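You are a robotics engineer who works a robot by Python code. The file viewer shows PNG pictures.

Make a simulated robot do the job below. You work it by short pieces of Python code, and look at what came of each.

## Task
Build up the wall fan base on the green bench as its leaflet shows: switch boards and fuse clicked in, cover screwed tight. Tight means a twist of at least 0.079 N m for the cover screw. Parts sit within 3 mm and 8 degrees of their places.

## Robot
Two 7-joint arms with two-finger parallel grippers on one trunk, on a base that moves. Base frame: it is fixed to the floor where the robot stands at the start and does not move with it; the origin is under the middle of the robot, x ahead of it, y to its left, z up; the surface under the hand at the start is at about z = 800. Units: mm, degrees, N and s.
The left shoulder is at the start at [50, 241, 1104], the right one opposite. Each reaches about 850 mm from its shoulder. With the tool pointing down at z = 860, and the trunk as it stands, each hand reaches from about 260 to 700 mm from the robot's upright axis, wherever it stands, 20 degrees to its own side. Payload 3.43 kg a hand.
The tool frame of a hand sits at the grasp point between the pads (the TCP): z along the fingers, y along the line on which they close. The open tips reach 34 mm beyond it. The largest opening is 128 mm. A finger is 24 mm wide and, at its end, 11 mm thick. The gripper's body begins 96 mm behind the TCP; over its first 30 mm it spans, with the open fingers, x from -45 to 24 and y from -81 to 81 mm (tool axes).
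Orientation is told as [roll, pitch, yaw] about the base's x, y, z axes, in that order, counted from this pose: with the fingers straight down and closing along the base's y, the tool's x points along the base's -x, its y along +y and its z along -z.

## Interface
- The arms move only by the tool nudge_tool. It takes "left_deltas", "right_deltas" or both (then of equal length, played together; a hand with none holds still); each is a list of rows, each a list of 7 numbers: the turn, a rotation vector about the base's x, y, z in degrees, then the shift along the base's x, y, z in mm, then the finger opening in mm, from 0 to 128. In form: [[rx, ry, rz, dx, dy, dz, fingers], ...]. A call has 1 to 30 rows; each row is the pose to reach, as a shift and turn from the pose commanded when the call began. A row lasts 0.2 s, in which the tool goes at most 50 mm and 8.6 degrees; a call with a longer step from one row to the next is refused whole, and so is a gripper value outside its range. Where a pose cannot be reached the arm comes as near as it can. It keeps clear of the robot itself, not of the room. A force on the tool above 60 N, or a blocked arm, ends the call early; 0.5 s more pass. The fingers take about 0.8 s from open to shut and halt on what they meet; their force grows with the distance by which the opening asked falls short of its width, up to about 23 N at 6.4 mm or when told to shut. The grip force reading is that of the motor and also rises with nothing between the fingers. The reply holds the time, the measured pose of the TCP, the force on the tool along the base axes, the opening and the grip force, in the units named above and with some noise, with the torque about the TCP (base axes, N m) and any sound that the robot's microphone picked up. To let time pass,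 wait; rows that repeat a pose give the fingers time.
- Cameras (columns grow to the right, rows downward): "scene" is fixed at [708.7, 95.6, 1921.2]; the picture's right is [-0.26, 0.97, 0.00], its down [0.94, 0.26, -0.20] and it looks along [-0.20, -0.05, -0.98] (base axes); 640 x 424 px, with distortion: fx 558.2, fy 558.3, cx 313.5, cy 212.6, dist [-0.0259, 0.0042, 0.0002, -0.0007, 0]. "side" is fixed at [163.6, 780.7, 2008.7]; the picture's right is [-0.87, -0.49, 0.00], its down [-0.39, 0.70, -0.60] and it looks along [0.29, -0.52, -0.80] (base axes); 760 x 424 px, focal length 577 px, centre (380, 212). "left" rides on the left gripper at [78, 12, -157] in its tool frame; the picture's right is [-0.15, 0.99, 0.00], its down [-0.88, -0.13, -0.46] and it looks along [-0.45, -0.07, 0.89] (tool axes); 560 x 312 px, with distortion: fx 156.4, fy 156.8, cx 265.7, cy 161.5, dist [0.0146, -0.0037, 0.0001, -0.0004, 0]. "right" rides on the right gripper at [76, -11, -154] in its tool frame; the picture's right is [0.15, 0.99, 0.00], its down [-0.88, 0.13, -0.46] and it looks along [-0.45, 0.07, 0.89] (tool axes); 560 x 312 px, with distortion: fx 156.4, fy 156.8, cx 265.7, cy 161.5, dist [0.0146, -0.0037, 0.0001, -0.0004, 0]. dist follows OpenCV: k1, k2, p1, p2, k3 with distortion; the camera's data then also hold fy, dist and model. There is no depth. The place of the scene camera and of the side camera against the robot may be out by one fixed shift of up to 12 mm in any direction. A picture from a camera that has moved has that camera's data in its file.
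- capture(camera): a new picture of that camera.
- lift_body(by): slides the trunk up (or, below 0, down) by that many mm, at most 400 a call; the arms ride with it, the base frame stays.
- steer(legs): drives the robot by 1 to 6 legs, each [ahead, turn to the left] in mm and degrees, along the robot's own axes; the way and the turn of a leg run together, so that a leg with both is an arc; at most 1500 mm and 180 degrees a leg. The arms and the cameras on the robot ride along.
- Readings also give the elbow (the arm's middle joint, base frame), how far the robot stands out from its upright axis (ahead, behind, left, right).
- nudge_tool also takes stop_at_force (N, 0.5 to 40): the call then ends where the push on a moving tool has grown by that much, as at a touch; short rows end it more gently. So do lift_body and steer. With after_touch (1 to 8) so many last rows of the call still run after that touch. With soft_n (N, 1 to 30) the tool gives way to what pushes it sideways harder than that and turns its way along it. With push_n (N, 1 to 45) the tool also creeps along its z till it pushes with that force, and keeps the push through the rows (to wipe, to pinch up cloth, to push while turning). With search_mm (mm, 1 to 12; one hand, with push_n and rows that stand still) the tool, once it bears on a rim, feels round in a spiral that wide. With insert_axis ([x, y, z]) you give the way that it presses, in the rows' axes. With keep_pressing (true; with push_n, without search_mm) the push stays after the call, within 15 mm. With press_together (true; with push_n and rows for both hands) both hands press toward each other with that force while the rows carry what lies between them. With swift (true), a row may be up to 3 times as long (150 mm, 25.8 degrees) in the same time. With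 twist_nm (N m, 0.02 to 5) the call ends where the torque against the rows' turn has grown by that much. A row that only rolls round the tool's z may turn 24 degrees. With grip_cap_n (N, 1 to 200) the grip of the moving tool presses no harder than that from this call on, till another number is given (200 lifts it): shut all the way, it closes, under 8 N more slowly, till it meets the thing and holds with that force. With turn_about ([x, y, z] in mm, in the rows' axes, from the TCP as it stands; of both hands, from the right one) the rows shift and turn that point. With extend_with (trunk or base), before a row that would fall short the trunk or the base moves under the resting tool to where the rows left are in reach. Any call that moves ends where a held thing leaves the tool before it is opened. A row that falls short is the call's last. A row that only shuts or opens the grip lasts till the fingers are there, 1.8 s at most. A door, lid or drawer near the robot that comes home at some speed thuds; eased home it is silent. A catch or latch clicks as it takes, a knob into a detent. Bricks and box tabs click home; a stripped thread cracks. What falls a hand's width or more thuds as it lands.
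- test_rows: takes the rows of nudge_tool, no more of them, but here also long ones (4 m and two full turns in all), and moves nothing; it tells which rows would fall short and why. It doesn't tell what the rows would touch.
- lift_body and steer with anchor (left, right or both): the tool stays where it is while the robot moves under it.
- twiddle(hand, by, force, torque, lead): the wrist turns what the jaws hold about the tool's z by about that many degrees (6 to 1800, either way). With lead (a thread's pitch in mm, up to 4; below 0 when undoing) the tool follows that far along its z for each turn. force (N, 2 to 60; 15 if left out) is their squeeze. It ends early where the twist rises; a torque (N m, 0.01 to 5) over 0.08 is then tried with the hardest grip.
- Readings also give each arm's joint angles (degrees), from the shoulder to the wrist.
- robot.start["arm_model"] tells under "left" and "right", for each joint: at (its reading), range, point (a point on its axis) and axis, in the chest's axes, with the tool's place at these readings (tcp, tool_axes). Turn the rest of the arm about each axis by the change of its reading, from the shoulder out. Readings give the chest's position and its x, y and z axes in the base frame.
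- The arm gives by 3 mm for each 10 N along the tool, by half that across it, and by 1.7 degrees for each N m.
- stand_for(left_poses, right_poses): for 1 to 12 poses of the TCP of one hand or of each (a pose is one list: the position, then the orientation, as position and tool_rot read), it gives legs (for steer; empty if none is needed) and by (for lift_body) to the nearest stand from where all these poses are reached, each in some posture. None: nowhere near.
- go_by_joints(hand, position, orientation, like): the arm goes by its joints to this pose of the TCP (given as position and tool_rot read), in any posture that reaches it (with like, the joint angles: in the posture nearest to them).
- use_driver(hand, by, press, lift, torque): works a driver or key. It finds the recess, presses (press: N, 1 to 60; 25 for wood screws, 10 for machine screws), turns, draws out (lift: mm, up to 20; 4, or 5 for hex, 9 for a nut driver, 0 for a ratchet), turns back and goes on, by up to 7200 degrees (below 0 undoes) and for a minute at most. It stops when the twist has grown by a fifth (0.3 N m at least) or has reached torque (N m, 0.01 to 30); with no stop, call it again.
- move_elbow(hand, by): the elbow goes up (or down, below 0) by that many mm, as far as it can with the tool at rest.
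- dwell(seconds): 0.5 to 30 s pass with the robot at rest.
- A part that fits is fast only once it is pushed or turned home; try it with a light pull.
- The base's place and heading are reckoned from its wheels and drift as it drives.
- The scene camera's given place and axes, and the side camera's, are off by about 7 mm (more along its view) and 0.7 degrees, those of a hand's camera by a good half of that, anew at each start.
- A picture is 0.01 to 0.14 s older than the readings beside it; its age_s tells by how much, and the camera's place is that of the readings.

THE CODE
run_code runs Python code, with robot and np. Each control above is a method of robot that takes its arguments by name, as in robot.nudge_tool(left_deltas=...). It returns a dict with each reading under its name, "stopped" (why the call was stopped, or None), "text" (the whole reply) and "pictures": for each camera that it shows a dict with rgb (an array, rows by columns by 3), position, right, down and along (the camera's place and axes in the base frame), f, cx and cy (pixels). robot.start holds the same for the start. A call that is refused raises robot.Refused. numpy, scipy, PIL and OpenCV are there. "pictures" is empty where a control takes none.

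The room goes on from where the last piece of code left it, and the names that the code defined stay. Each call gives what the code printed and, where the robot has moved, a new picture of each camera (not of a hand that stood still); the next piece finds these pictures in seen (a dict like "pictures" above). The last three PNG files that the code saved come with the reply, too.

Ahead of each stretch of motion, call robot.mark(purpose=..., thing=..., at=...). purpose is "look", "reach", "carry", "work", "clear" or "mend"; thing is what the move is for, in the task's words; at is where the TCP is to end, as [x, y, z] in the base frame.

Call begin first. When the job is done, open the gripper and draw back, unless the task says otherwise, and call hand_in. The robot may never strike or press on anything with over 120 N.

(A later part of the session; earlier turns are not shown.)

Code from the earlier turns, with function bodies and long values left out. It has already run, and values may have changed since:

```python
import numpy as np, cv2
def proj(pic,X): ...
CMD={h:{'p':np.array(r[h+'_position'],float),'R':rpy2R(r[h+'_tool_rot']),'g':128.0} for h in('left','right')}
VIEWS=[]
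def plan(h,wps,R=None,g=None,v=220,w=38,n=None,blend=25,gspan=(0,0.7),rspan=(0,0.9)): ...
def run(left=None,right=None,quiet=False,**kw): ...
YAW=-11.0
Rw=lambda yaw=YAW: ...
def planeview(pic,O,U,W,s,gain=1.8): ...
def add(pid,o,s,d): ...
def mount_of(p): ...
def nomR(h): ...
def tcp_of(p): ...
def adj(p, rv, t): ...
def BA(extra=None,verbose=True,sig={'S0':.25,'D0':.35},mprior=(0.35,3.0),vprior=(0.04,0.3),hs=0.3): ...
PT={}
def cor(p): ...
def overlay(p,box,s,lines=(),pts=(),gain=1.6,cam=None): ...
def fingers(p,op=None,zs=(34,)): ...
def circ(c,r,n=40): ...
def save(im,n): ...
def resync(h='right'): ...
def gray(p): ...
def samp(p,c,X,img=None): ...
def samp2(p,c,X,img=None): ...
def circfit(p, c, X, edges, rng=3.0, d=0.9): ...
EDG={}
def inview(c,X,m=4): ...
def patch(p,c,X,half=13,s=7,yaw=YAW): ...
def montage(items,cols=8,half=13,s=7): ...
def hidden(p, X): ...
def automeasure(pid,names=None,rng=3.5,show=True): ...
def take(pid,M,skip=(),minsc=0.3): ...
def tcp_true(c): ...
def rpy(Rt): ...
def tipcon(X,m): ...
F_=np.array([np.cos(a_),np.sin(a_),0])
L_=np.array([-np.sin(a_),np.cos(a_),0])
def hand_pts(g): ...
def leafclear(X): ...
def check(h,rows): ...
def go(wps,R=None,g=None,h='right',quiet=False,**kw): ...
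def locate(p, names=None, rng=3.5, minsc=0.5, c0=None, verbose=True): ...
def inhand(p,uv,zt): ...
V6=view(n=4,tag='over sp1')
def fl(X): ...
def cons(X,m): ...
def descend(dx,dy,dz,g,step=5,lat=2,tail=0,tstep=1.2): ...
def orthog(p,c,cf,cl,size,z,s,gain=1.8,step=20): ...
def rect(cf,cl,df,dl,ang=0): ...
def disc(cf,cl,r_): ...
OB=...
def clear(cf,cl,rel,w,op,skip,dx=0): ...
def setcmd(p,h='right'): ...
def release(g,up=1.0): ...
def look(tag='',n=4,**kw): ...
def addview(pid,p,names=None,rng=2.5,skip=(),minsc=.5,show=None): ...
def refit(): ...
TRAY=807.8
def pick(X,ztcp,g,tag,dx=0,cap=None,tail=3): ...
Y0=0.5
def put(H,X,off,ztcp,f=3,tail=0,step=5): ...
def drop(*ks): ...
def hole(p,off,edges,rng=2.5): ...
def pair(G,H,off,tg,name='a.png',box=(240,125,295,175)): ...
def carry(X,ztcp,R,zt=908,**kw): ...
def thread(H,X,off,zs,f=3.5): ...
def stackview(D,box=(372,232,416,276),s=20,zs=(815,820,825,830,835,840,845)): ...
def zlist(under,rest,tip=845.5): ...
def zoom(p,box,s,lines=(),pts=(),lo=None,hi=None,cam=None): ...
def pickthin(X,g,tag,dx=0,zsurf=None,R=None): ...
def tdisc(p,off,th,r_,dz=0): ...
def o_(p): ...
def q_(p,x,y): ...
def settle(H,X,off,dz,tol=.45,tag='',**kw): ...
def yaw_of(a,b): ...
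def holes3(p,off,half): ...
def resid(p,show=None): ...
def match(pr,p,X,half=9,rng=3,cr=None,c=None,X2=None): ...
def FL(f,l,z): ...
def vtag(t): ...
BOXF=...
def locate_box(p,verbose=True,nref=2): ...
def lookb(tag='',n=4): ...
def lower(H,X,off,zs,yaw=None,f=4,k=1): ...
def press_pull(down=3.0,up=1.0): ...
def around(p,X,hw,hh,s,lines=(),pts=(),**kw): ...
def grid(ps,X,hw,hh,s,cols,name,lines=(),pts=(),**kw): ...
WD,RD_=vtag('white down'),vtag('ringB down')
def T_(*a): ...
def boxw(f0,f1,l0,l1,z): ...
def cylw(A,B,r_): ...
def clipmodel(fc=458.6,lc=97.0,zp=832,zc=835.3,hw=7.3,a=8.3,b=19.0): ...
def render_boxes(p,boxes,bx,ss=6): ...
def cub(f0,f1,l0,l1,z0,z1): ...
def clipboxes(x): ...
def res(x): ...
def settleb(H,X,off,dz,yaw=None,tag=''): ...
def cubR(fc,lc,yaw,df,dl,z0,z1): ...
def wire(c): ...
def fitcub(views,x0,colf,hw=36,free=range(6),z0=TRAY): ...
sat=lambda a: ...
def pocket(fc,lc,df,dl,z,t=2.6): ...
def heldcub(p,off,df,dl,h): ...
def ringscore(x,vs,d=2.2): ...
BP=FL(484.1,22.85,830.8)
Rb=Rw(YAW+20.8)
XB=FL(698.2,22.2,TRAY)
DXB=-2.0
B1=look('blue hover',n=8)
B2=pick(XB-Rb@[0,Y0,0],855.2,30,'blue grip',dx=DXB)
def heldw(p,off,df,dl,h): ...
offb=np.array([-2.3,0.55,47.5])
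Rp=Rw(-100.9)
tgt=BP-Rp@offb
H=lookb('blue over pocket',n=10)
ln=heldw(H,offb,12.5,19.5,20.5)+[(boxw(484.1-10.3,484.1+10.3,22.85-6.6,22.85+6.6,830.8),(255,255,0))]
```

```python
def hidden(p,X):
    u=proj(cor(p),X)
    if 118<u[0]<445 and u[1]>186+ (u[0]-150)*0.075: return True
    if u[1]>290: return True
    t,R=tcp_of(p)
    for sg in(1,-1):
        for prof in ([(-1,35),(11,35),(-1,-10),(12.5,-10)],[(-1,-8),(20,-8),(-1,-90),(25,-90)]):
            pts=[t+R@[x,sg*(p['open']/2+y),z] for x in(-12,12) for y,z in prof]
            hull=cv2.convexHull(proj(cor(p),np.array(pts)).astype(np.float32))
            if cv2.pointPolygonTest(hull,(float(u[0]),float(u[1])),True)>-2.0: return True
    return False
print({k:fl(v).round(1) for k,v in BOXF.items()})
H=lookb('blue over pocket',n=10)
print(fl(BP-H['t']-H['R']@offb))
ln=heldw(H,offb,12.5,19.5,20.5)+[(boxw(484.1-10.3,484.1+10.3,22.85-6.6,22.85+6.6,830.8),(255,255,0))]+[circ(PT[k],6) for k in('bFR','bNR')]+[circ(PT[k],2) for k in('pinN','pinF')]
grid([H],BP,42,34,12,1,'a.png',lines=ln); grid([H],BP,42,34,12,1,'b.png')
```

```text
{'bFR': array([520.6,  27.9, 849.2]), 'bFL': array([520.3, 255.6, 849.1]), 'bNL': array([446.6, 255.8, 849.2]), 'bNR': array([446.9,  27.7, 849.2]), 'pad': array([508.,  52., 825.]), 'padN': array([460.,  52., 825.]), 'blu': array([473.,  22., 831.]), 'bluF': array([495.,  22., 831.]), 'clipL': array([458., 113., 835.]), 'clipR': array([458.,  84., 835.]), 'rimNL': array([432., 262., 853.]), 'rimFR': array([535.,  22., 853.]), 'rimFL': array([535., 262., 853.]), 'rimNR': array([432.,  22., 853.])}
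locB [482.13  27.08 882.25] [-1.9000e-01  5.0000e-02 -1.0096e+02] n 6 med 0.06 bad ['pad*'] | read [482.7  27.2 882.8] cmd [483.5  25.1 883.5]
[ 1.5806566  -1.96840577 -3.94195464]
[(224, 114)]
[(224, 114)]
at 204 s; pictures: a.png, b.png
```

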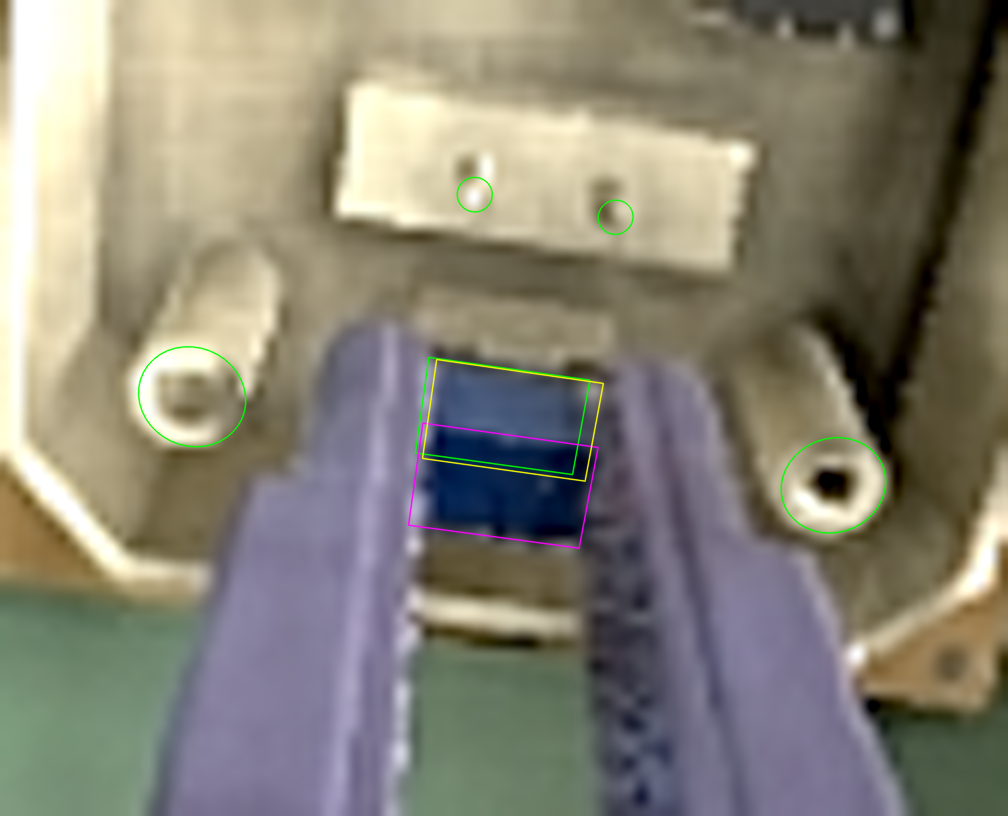

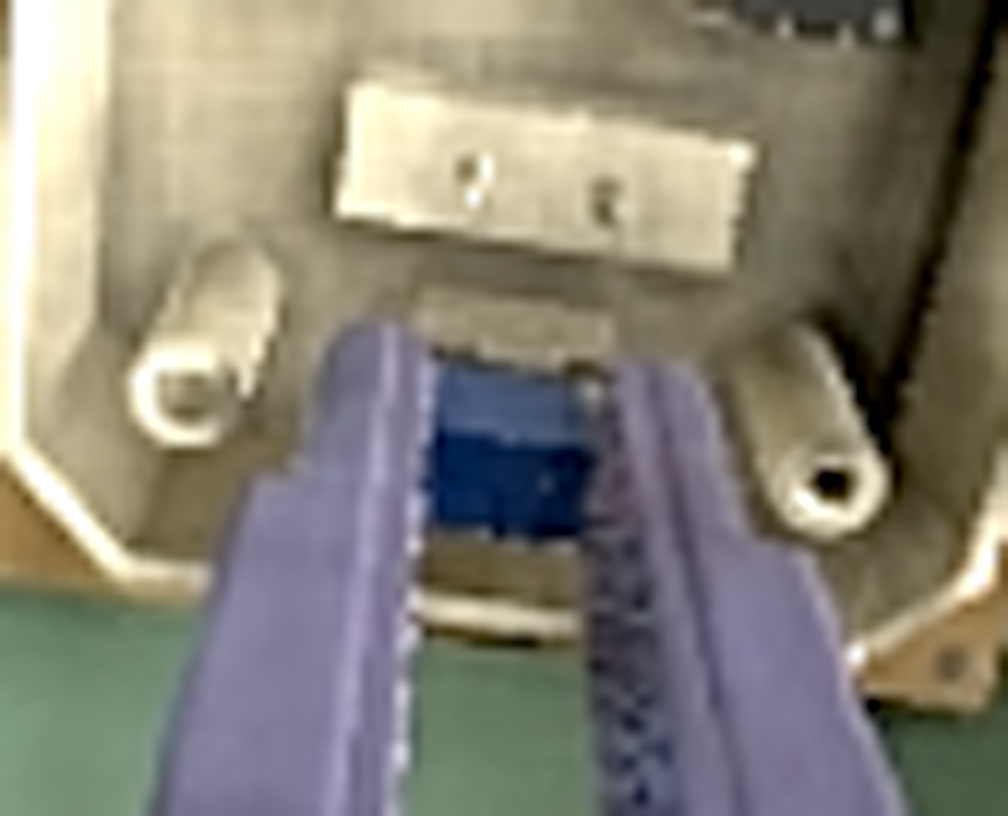

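```python
offb=np.array([-2.1,0.55,47.5])
H=settleb(H,BP-0.3*F_,offb,-2.0,yaw=-100.9,tag='blue near')
ln=heldw(H,offb,12.5,19.5,20.5)+[(boxw(484.1-10.3,484.1+10.3,22.85-6.6,22.85+6.6,830.8),(255,255,0))]+[circ(PT[k],6) for k in('bFR','bNR')]+[circ(PT[k],2) for k in('pinN','pinF')]
grid([H],BP,42,34,12,1,'a.png',lines=ln)
```

```text
locB [483.13  24.57 880.46] [  -0.17    0.21 -100.86] n 10 med 0.1 bad ['pad*', 'rimFR*'] | read [483.6  25.6 881. ] cmd [483.4  24.9 880.2]
left to go [ 0.26  0.21 -2.15]
[(223, 113)]
at 205 s; pictures: scene, side, a.png
```

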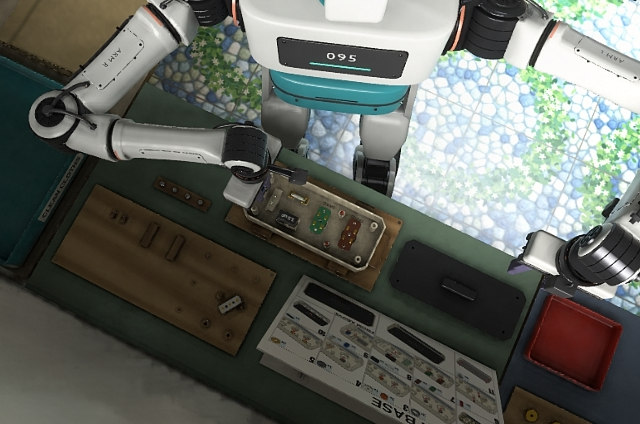

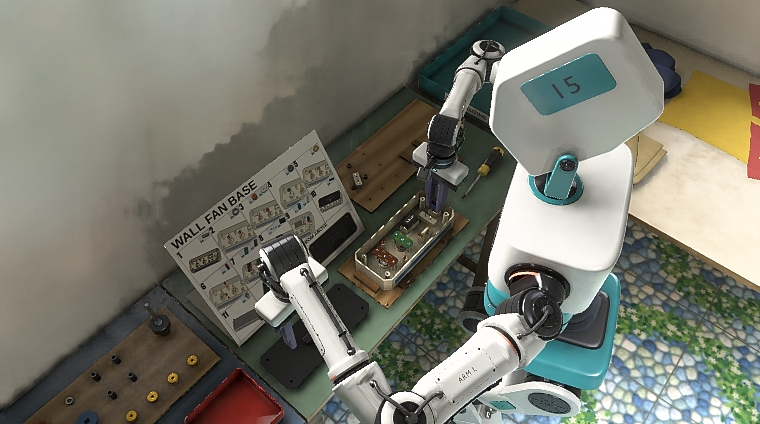

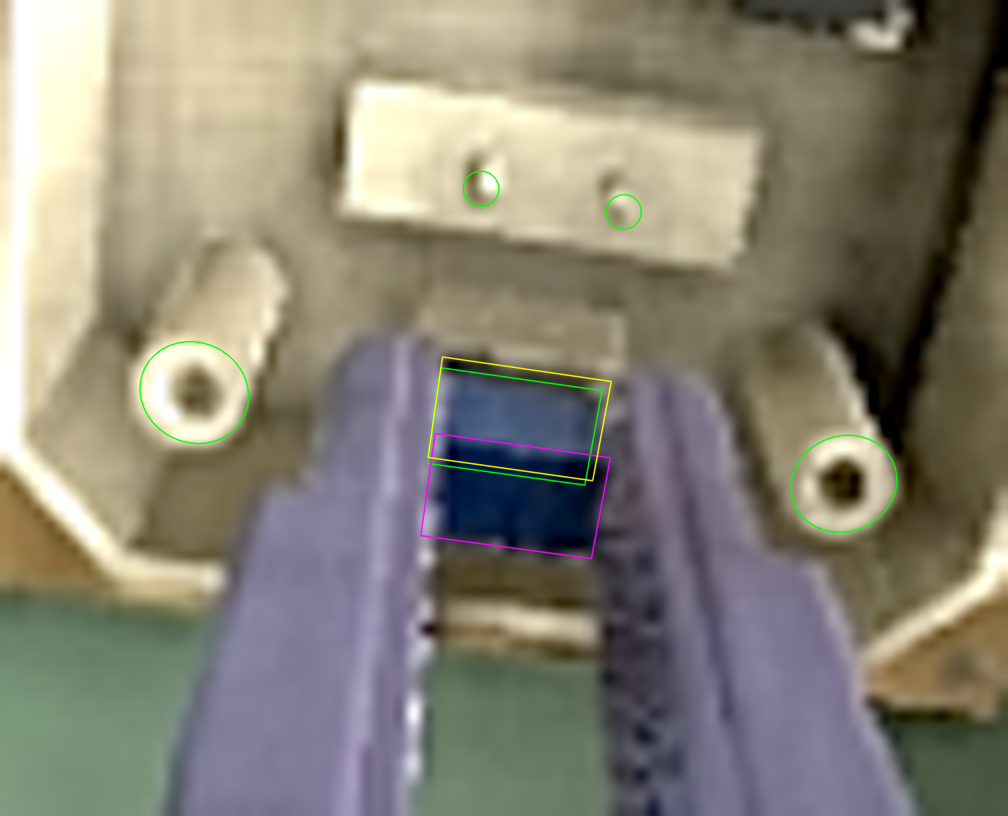

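```python
r=lower(H,BP+0.2*L_,offb,[47.5+z for z in (831.5,830,828.5,826.5,824.5,822.5,821,820,819,818,817,816)],yaw=-100.9,f=5)
H2=lookb('blue in',n=6); print(fl(H2['t']+H2['R']@offb))
grid([H2],BP,42,34,12,1,'a.png',lines=heldw(H2,offb,12.5,19.5,20.5))
```

```text
corr [0.56 0.41] -0.04
t=207.3 stopped=stopped in row 10 (right hand): the force on the tool changed by as much as was asked; the commanded pose now lies on the row's line, as far along as the tool got
 right p=[481.7, -69.2, 868.9] rot=[-0.2, 0.1, -100.8] F=[0.3, 0.2, 0.7] T=[-0.01, -0.02, 0.0] open=19.1 grip=23.2 q=[84, 40, -83, 131, -92, 95, 19]
 | right joints allow a turn about the tool's z of: [150.0, -190.0] | stopped in row 10 (right hand): the force on the tool changed by as much as was asked; the commanded pose now lies on the row's line, as far along as the tool got
locB [483.57  24.82 869.23] [  -0.24    0.12 -101.03] n 10 med 0.21 bad ['rimFR*'] | read [483.5  23.2 869.8] cmd [486.1  24.  868.9]
[483.91901134  22.81826919 821.7215783 ]
[(223, 116)]
at 207 s; pictures: scene, right, side, a.png
```

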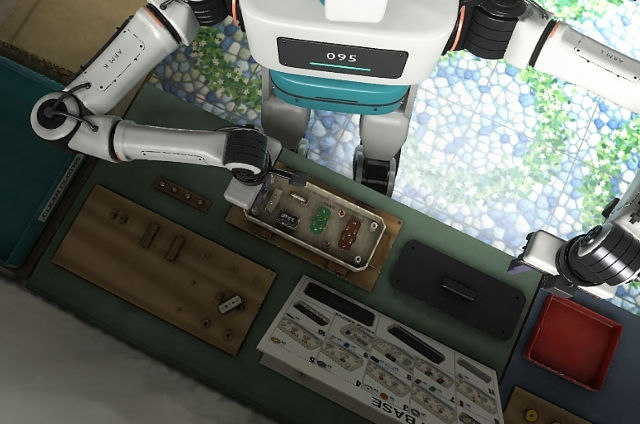

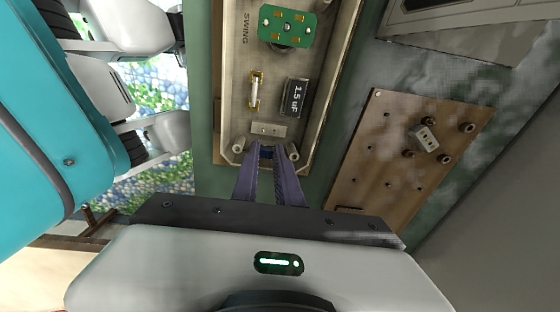

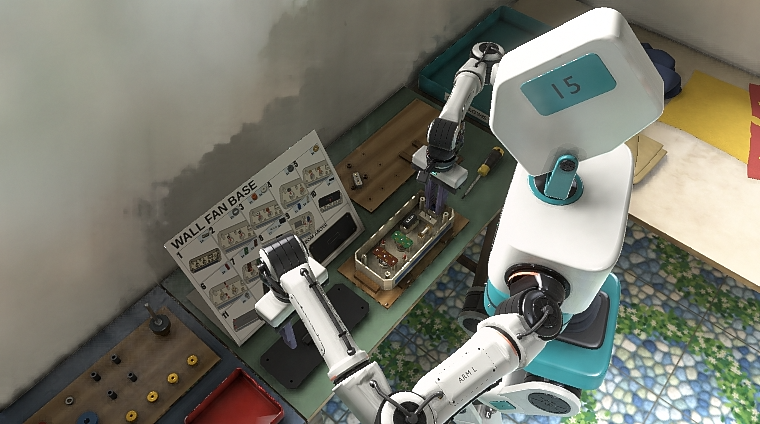

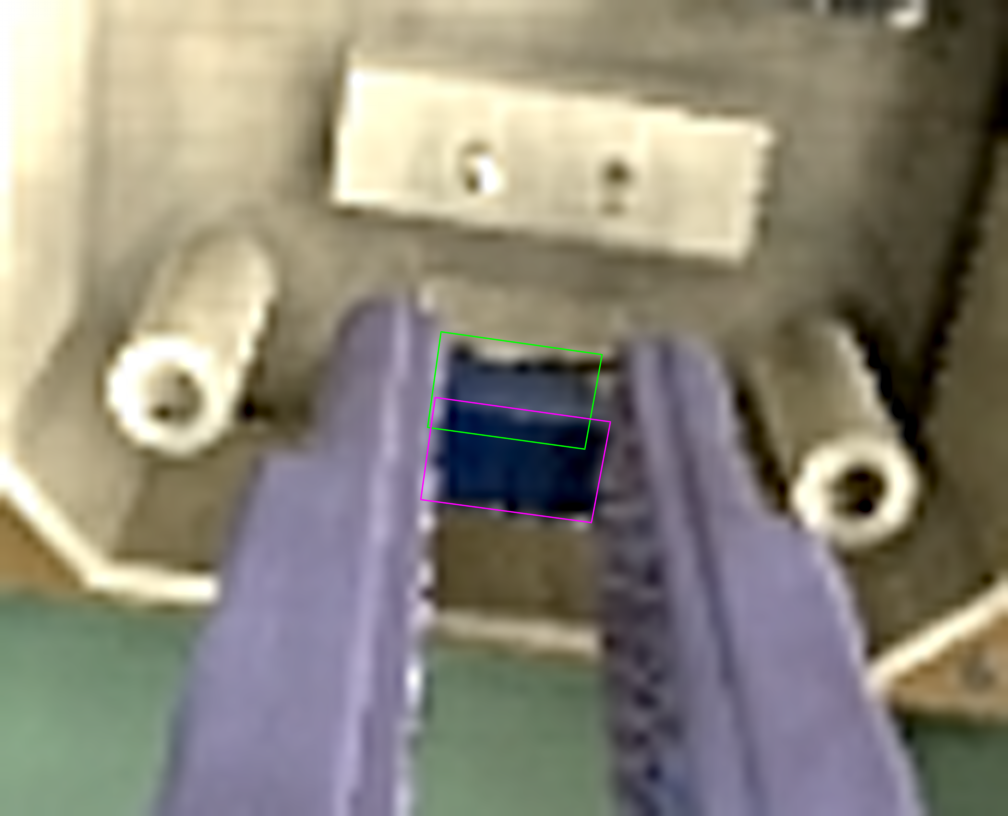

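```python
XT=(PT['termN']+PT['termF'])/2; print(fl(XT), fl(PT['termN']),fl(PT['termF']),EDG['termN'], fl(PT['pinN']),fl(PT['pinF']))
tv=[p for p in VIEWS if 'cam' in p and inview(p['cam'],XT,15) and not any(hidden(p,XT+d) for d in(0,10*L_,-10*L_,15*F_))]
tv=sorted(tv,key=lambda p:np.linalg.norm(p['cam']['position']-XT)); print([p['tag'] for p in tv][:12])
tv=tv[:5]+[H2]
c=fl(XT); grid(tv,XT,23,23,9,3,'a.png',lines=wire(cubR(c[0],c[1],-32.9,46,15,TRAY,821.6)))
grid(tv,XT,23,23,9,3,'b.png')
XP=(PT['pinN']+PT['pinF'])/2
pv=[H2,vtag('blue near'),vtag('cap in'),RD_,WD,V6]
grid(pv,XP-[0,0,5],23,23,9,3,'c.png',lines=[np.array([PT[k],PT[k]*[1,1,0]+[0,0,824.8]]) for k in('pinN','pinF')]+[boxw(460.2,507.6,44,59.4,824.8)])
print(clear(c[0],c[1],-32.9,15,22,['term','blue']))
```

```text
[708.47399157  68.42998677 821.57962627] [701.82689735  72.712766   821.58670976] [715.12108579  64.14720754 821.57254279] [(2.3, 1)] [475.35081434  51.53333386 835.39664866] [491.72083597  51.38314011 835.47842715]
['led1 grip', 'led2 grip', 'orange grip', 'led1 hover', 'led2 hover', 'orange hover', 'white grip', 'white hover', 'brass1 grip', 'cap grip', 'brass1 hover', 'cap hover']
[(230, 84), (270, 89), (314, 107), (231, 82), (267, 88), (404, 117)]
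[(230, 84), (270, 89), (314, 107), (231, 82), (267, 88), (404, 117)]
[(245, 107), (245, 105), (211, 105), (161, 118), (111, 110), (133, 100)]
(np.float64(-3.2), 'tube2')
at 207 s; pictures: a.png, b.png, c.png
```

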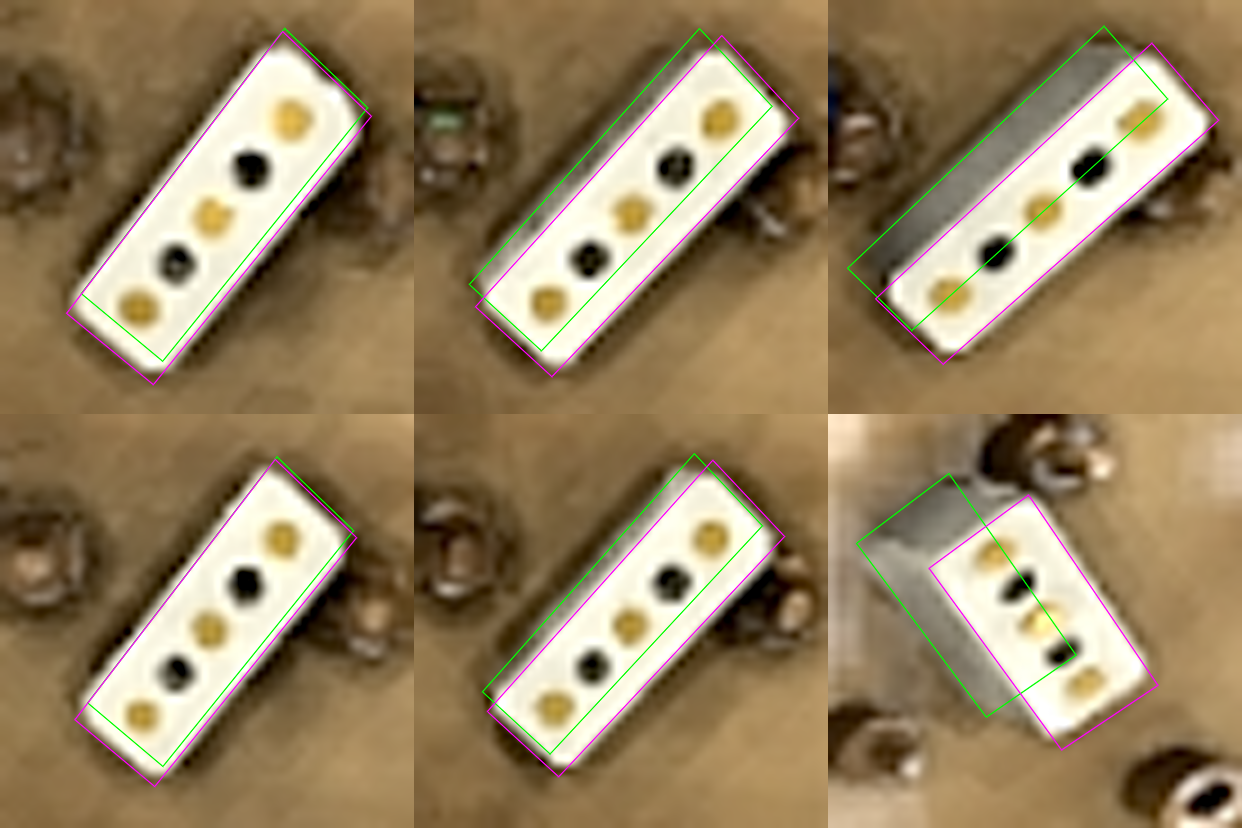

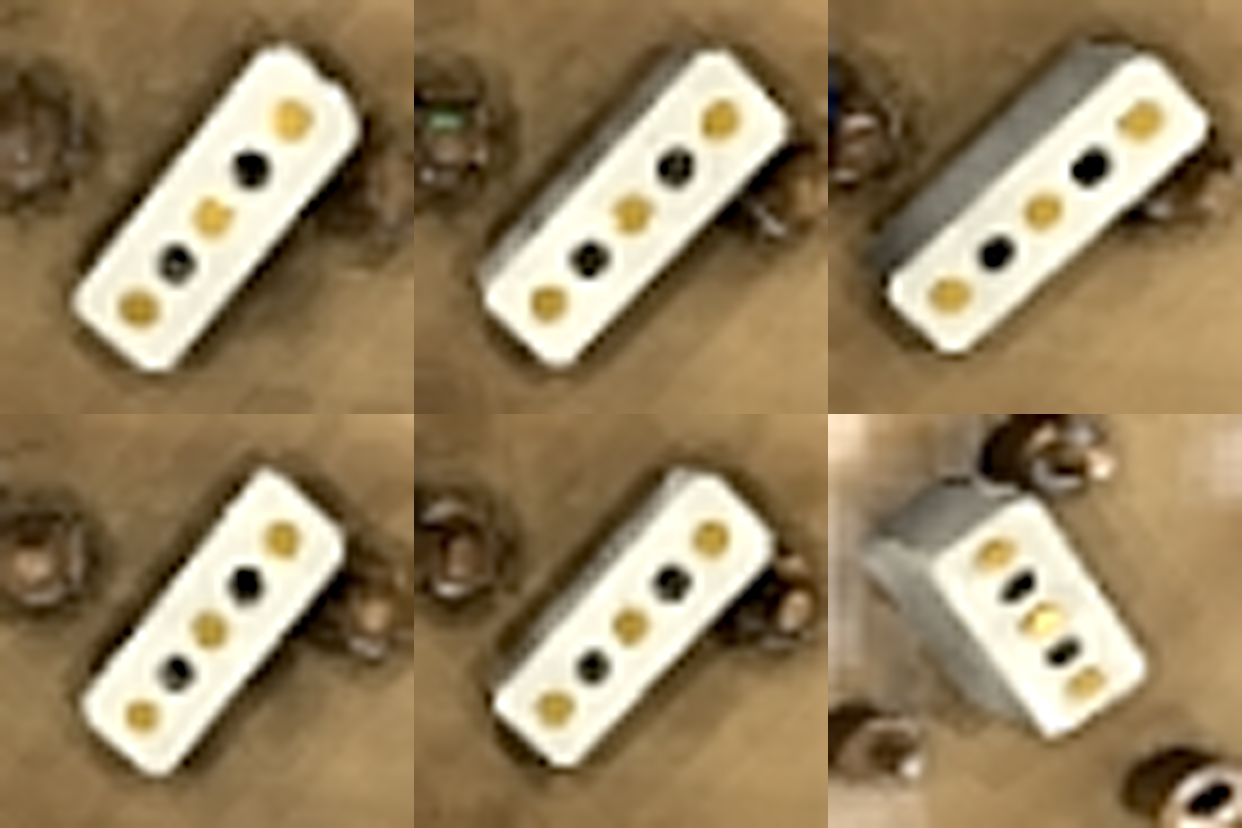

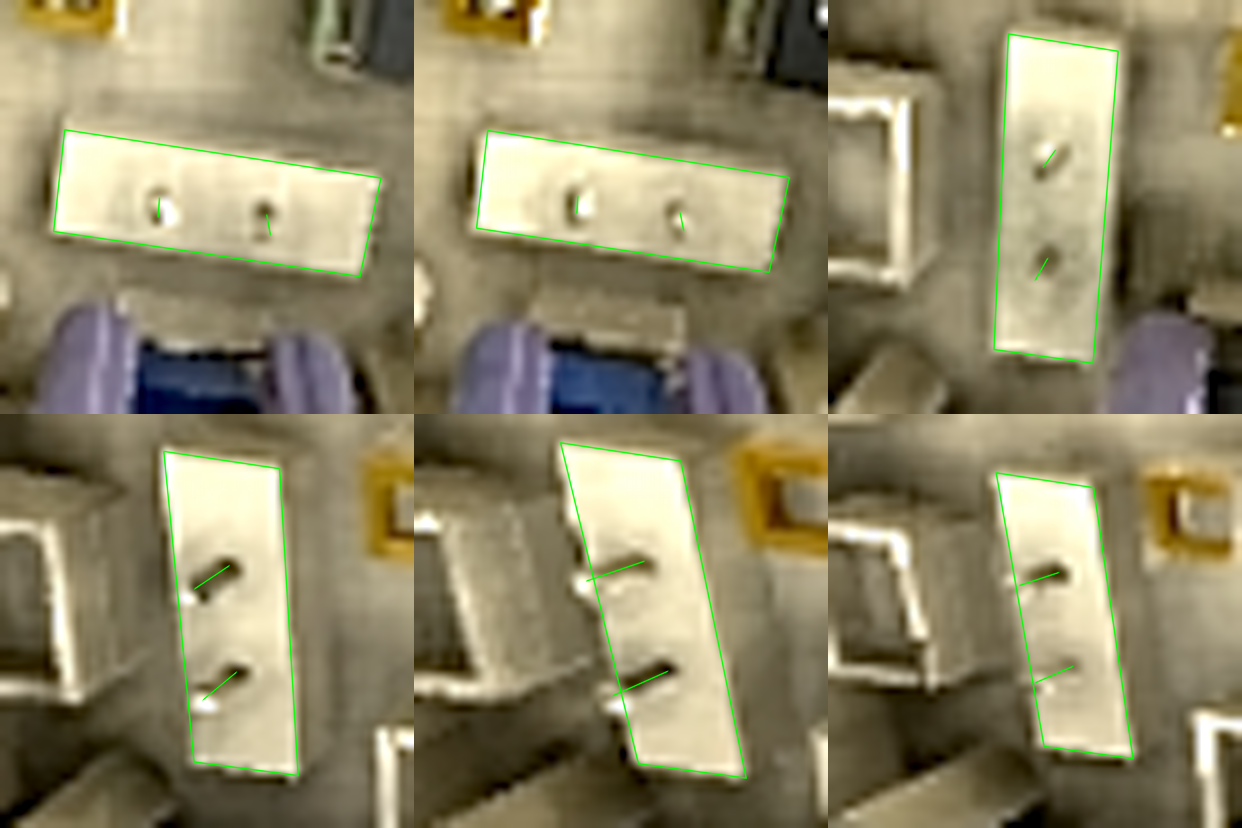

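```python
for k in('tube1','tube2','tube3','tube4'): print(k,OB[k].mean(0).round(1),(np.ptp(OB[k],axis=0)/2).round(1))
for dx in(-8,-4,0,4,8): print(dx,clear(c[0],c[1],-32.9,14,20,['term','blue'],dx))
print('end',clear(c[0],c[1],-122.9,44,52,['term','blue']))
tv2=[H2,vtag('blue near'),vtag('blue hover'),vtag('cap grip'),vtag('brass1 grip'),vtag('white grip')]
ln=[]
for k in('tube1','tube2'):
    m=OB[k].mean(0); ln+=[circ(FL(m[0],m[1],TRAY),5.5),(circ(FL(m[0],m[1],817),5.5),(255,0,255))]
grid(tv2,FL(703,67,812),30,24,7,3,'a.png',lines=ln)
print(np.array(H2['cam']['position']))
rows=plan('right',[CMD['right']['p']+[0,0,45],XT*[1,1,0]+[0,0,912],XT*[1,1,0]+[0,0,850]],Rw(-133.9),52,blend=22,rspan=(.15,.8),v=240); print(check('right',rows)); print(robot.test_rows(right_deltas=rows.tolist())['text'])
```

```text
tube1 [703.  92.] [5.5 5.5]
tube2 [703.  42.] [5.5 5.5]
tube3 [763.  92.] [5.5 5.5]
tube4 [763.  42.] [5.5 5.5]
-8 (np.float64(-7.4), 'tube1')
-4 (np.float64(-4.1), 'tube1')
0 (np.float64(-2.2), 'tube2')
4 (np.float64(-2.3), 'tube2')
8 (np.float64(-2.3), 'tube2')
end (np.float64(1.2), 'tube1')
[(387, 114), (381, 112), (258, 135), (355, 140), (399, 113), (314, 128)]
[ 483.21446365   15.44389867 1033.46548834]
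2.4
every row is in reach
at 207 s; pictures: scene, side, a.png
```

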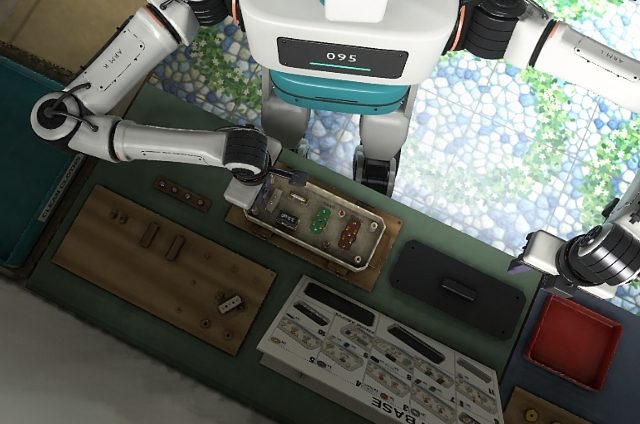

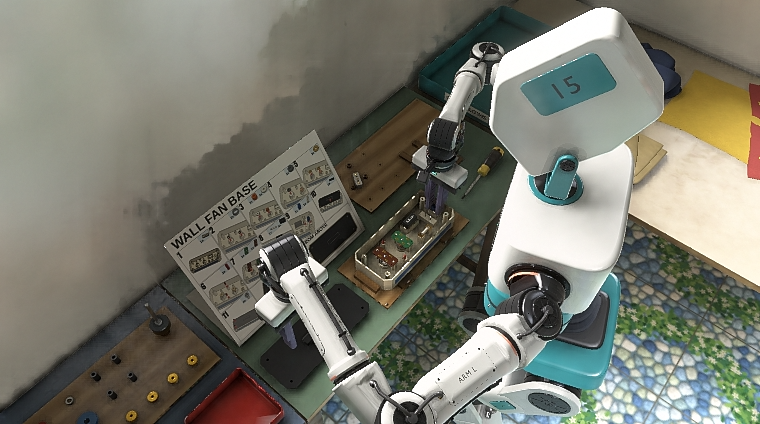

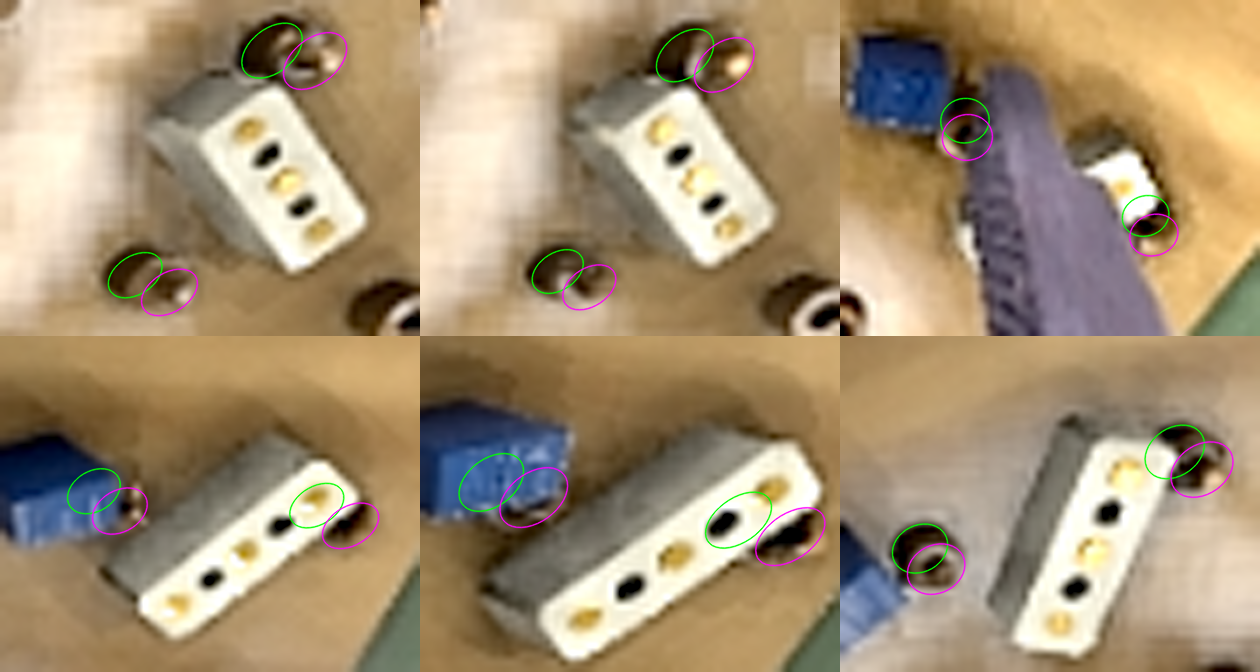

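```python
robot.mark(purpose='clear',thing='blue block',at=(CMD['right']['p']+[0,0,35]).round(1).tolist())
release(24,up=0.4)
for k in ('blu','bluF'): BOXF.pop(k,None)
Rt_=Rw(YAW-32.8); XT0=XT*[1,1,0]+[0,0,TRAY]
tgt=XT0-Rt_@[0,Y0,0]
robot.mark(purpose='reach',thing='terminal strip',at=[round(tgt[0],1),round(tgt[1],1),851.5])
carry(tgt,863,Rt_,zt=912,g=22,gspan=(.3,.8),rspan=(.2,.85))
T1=look('term hover',n=8)
grid([T1],XT,36,34,13,1,'a.png',lines=wire(cubR(c[0],c[1],-32.8,44,14,TRAY,821.6))+[circ(PT[k],2.3) for k in('termN','termF')])
```

```text
rows 18 leaflet clearance 33.1
t=212.3 stopped=None
 right p=[711.2, -69.6, 865.5] rot=[0.2, -0.1, -43.8] F=[0.2, -0.5, 0.5] T=[0.01, -0.01, -0.04] open=22.0 grip=0.0 q=[85, 29, -82, 78, -96, 94, -79]
 | right joints allow a turn about the tool's z of: [250.0, -90.0]
loc [708.63 -69.34 864.08] [  0.26  -0.06 -43.77] n 7 med 0.09 bad [] | read [708.1 -68.7 864.9] cmd [708.2 -68.4 863. ]
[(229, 113)]
at 212 s; pictures: scene, right, side, a.png
```

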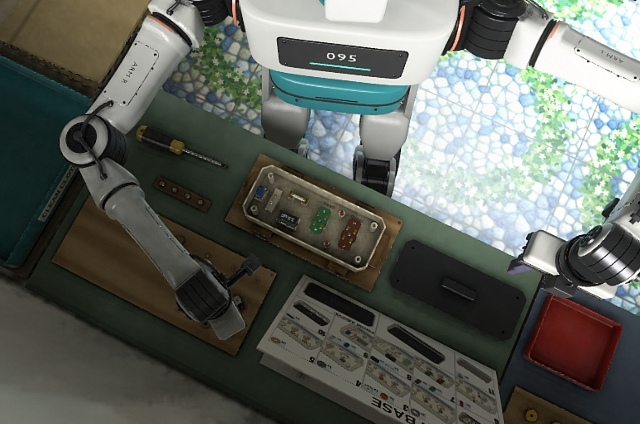

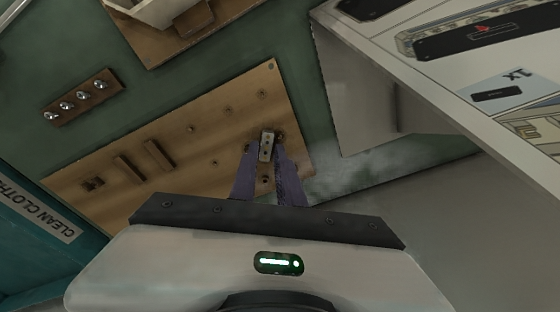

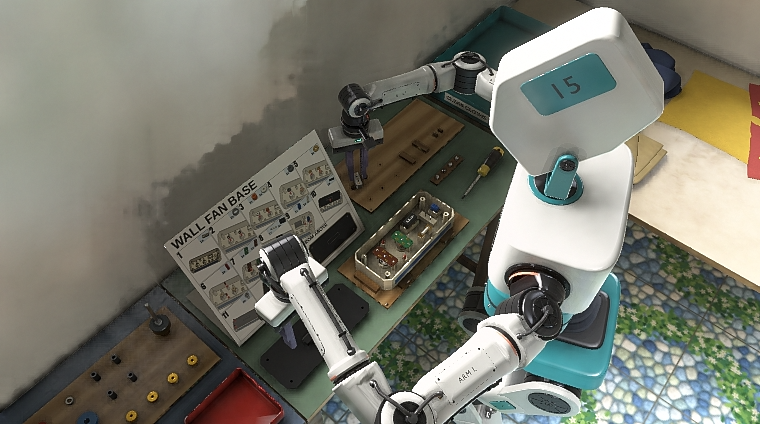

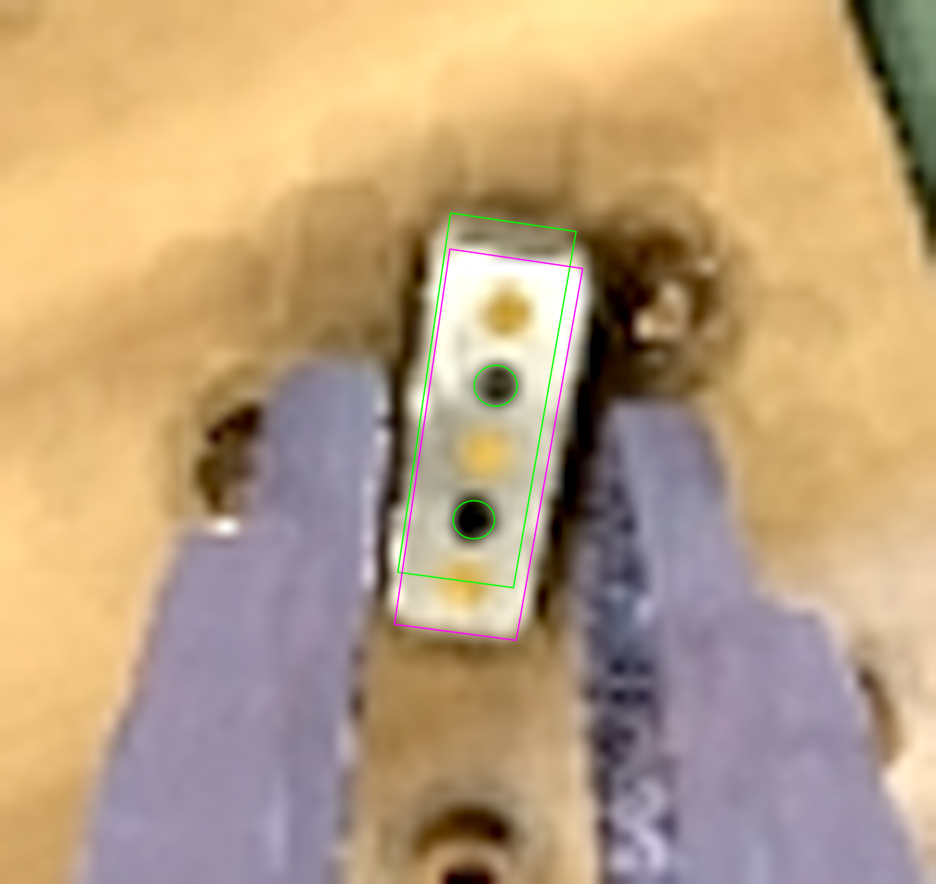

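```python
drop('termN','termF')
T2=pick(XT0-Rt_@[0,Y0,0],851.3,22,'term grip')
oN=hole(T2,T2['R'].T@(PT['termN']-T2['t']),EDG['termN']); oF=hole(T2,T2['R'].T@(PT['termF']-T2['t']),EDG['termN'])
grid([T2],XT,36,34,13,1,'a.png',lines=[circ(T2['t']+T2['R']@o,2.3) for o in(oN,oF)])
```

```text
t=213.7 stopped=stopped in row 4 (right hand): the force on the tool changed by as much as was asked; the commanded pose now lies on the row's line, as far along as the tool got
 right p=[709.1, -68.0, 854.3] rot=[0.3, 0.0, -43.7] F=[0.6, -0.1, -0.3] T=[0.02, -0.04, 0.03] open=21.8 grip=0.1 q=[84, 29, -83, 78, -96, 93, -79]
 | right joints allow a turn about the tool's z of: [250.0, -90.0] | stopped in row 4 (right hand): the force on the tool changed by as much as was asked; the commanded pose now lies on the row's line, as far along as the tool got
Traceback (most recent call last):
  File "code103", line 3, in <module>
    oN=hole(T2,T2['R'].T@(PT['termN']-T2['t']),EDG['termN']); oF=hole(T2,T2['R'].T@(PT['termF']-T2['t']),EDG['termN'])
               ~~^^^^^
TypeError: 'NoneType' object is not subscriptable
at 214 s; pictures: scene, right, side
```

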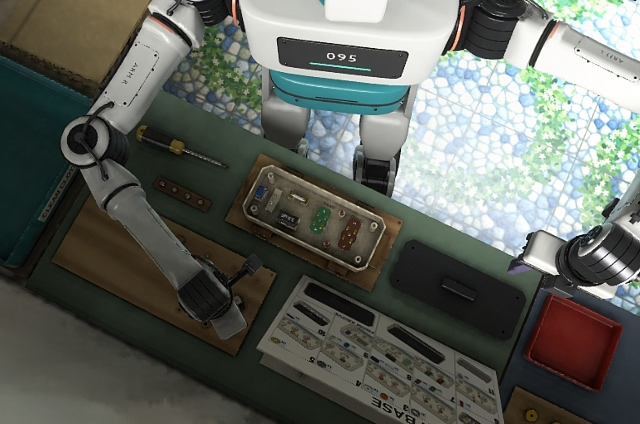

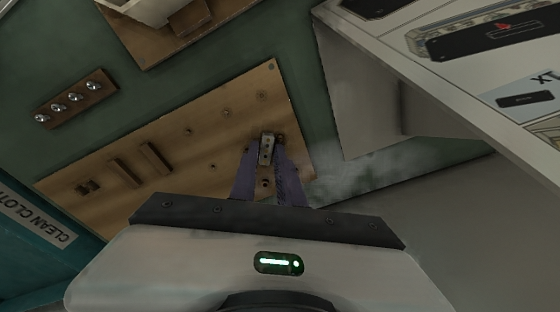

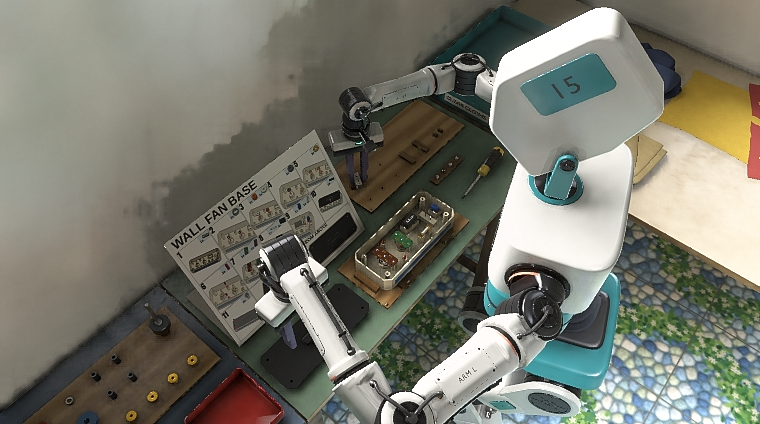

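```python
T2=look('term touch',n=10)
oN=hole(T2,T2['R'].T@(PT['termN']-T2['t']),EDG['termN']); oF=hole(T2,T2['R'].T@(PT['termF']-T2['t']),EDG['termN'])
print('tips z',T2['t'][2]-34.6)
ln=[circ(T2['t']+T2['R']@o,2.3) for o in(oN,oF)]+[(circ(FL(703,l,817.5),5.5),(255,0,255)) for l in(42,92)]
ln+=[(np.array([T2['t']+T2['R']@[x,sg*(T2['open']/2+y),34.6] for x,y in[(-12,0),(12,0),(12,11),(-12,11),(-12,0)]]),(255,255,0)) for sg in(1,-1)]
grid([T2],XT,36,34,13,1,'a.png',lines=ln)
```

```text
loc [707.68 -68.77 854.51] [  0.34  -0.08 -43.81] n 5 med 0.05 bad [] | read [708.  -68.5 855.6] cmd [709.1 -68.  854.3]
hole in tool [ 8.11  1.2  32.92] score 0.78
hole in tool [-8.16  0.78 32.96] score 0.93
tips z 819.9144980609512
[(229, 116)]
at 214 s; pictures: a.png
```

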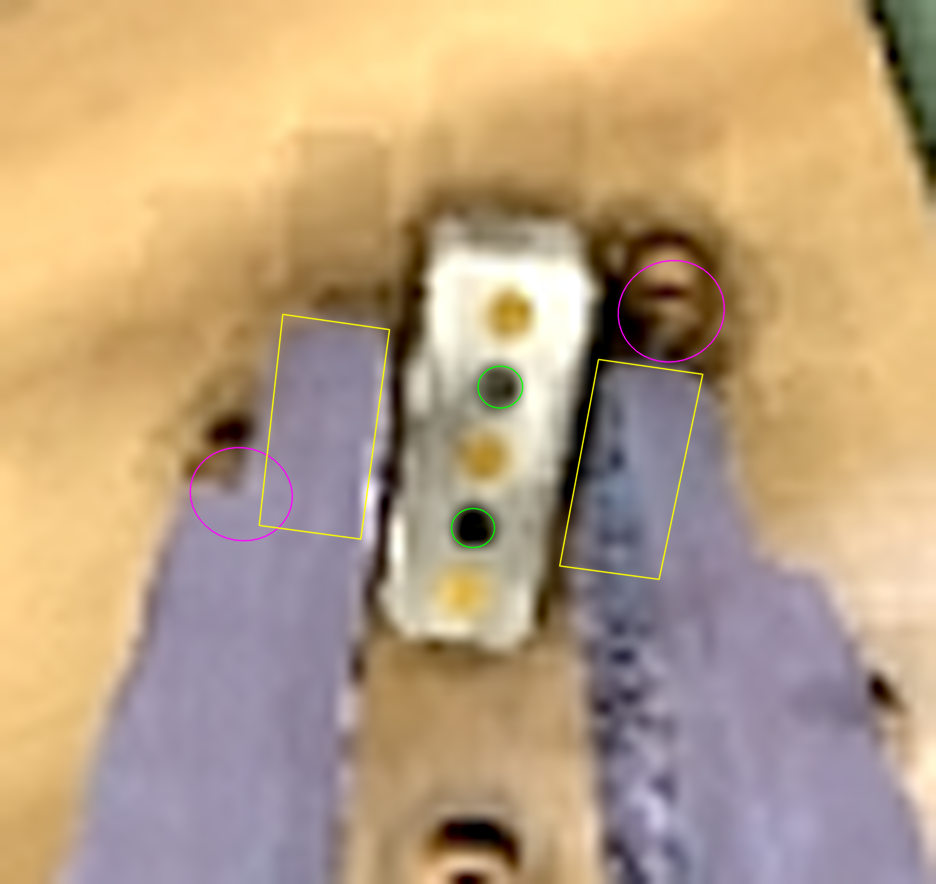

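```python
d=T2['R']@[0.3,0.7,0]
r=run(right=[[0,0,0,d[0],d[1],0,17.5],[0,0,0,d[0],d[1],0,17.5],[0,0,0,d[0],d[1],-.5,17.5]]+[[0,0,0,d[0],d[1],z,17.5] for z in(-1.5,-2.5,-3.5,-4.2)],stop_at_force=4)
if not r['stopped']: r=run(right=[[0,0,0,0,0,0,0]]*2)
T2=look('term grip',n=10)
oN=hole(T2,T2['R'].T@(PT['termN']-T2['t']),EDG['termN']); oF=hole(T2,T2['R'].T@(PT['termF']-T2['t']),EDG['termN'])
print('tips z',T2['t'][2]-34.6)
ln=[circ(T2['t']+T2['R']@o,2.3) for o in(oN,oF)]
grid([T2],XT,36,34,13,1,'a.png',lines=ln)
```

```text
t=215.5 stopped=None
 right p=[709.4, -68.4, 850.1] rot=[0.3, 0.0, -43.7] F=[0.8, -0.1, 0.2] T=[-0.01, 0.01, 0.01] open=18.1 grip=0.0 q=[84, 28, -83, 78, -96, 92, -79]
 | right joints allow a turn about the tool's z of: [250.0, -90.0]
t=216.3 stopped=None
 right p=[709.4, -68.4, 850.0] rot=[0.3, 0.0, -43.7] F=[-1.1, 0.5, -1.3] T=[-0.01, 0.0, -0.02] open=15.0 grip=23.1 q=[84, 28, -83, 78, -96, 92, -79]
 | left_mean force: [-0.15, 0.4, -0.05] | right_mean force: [0.39, 0.09, -0.21] | right joints allow a turn about the tool's z of: [250.0, -90.0]
loc [708.98 -67.64 850.15] [  0.32  -0.05 -43.78] n 5 med 0.02 bad [] | read [709.  -68.1 850.3] cmd [708.  -68.1 850.3]
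hole in tool [ 8.39  0.86 28.56] score 0.7
hole in tool [-8.08  0.49 28.58] score 0.83
tips z 815.5452490747466
[(228, 117)]
at 216 s; pictures: scene, right, side, a.png
```

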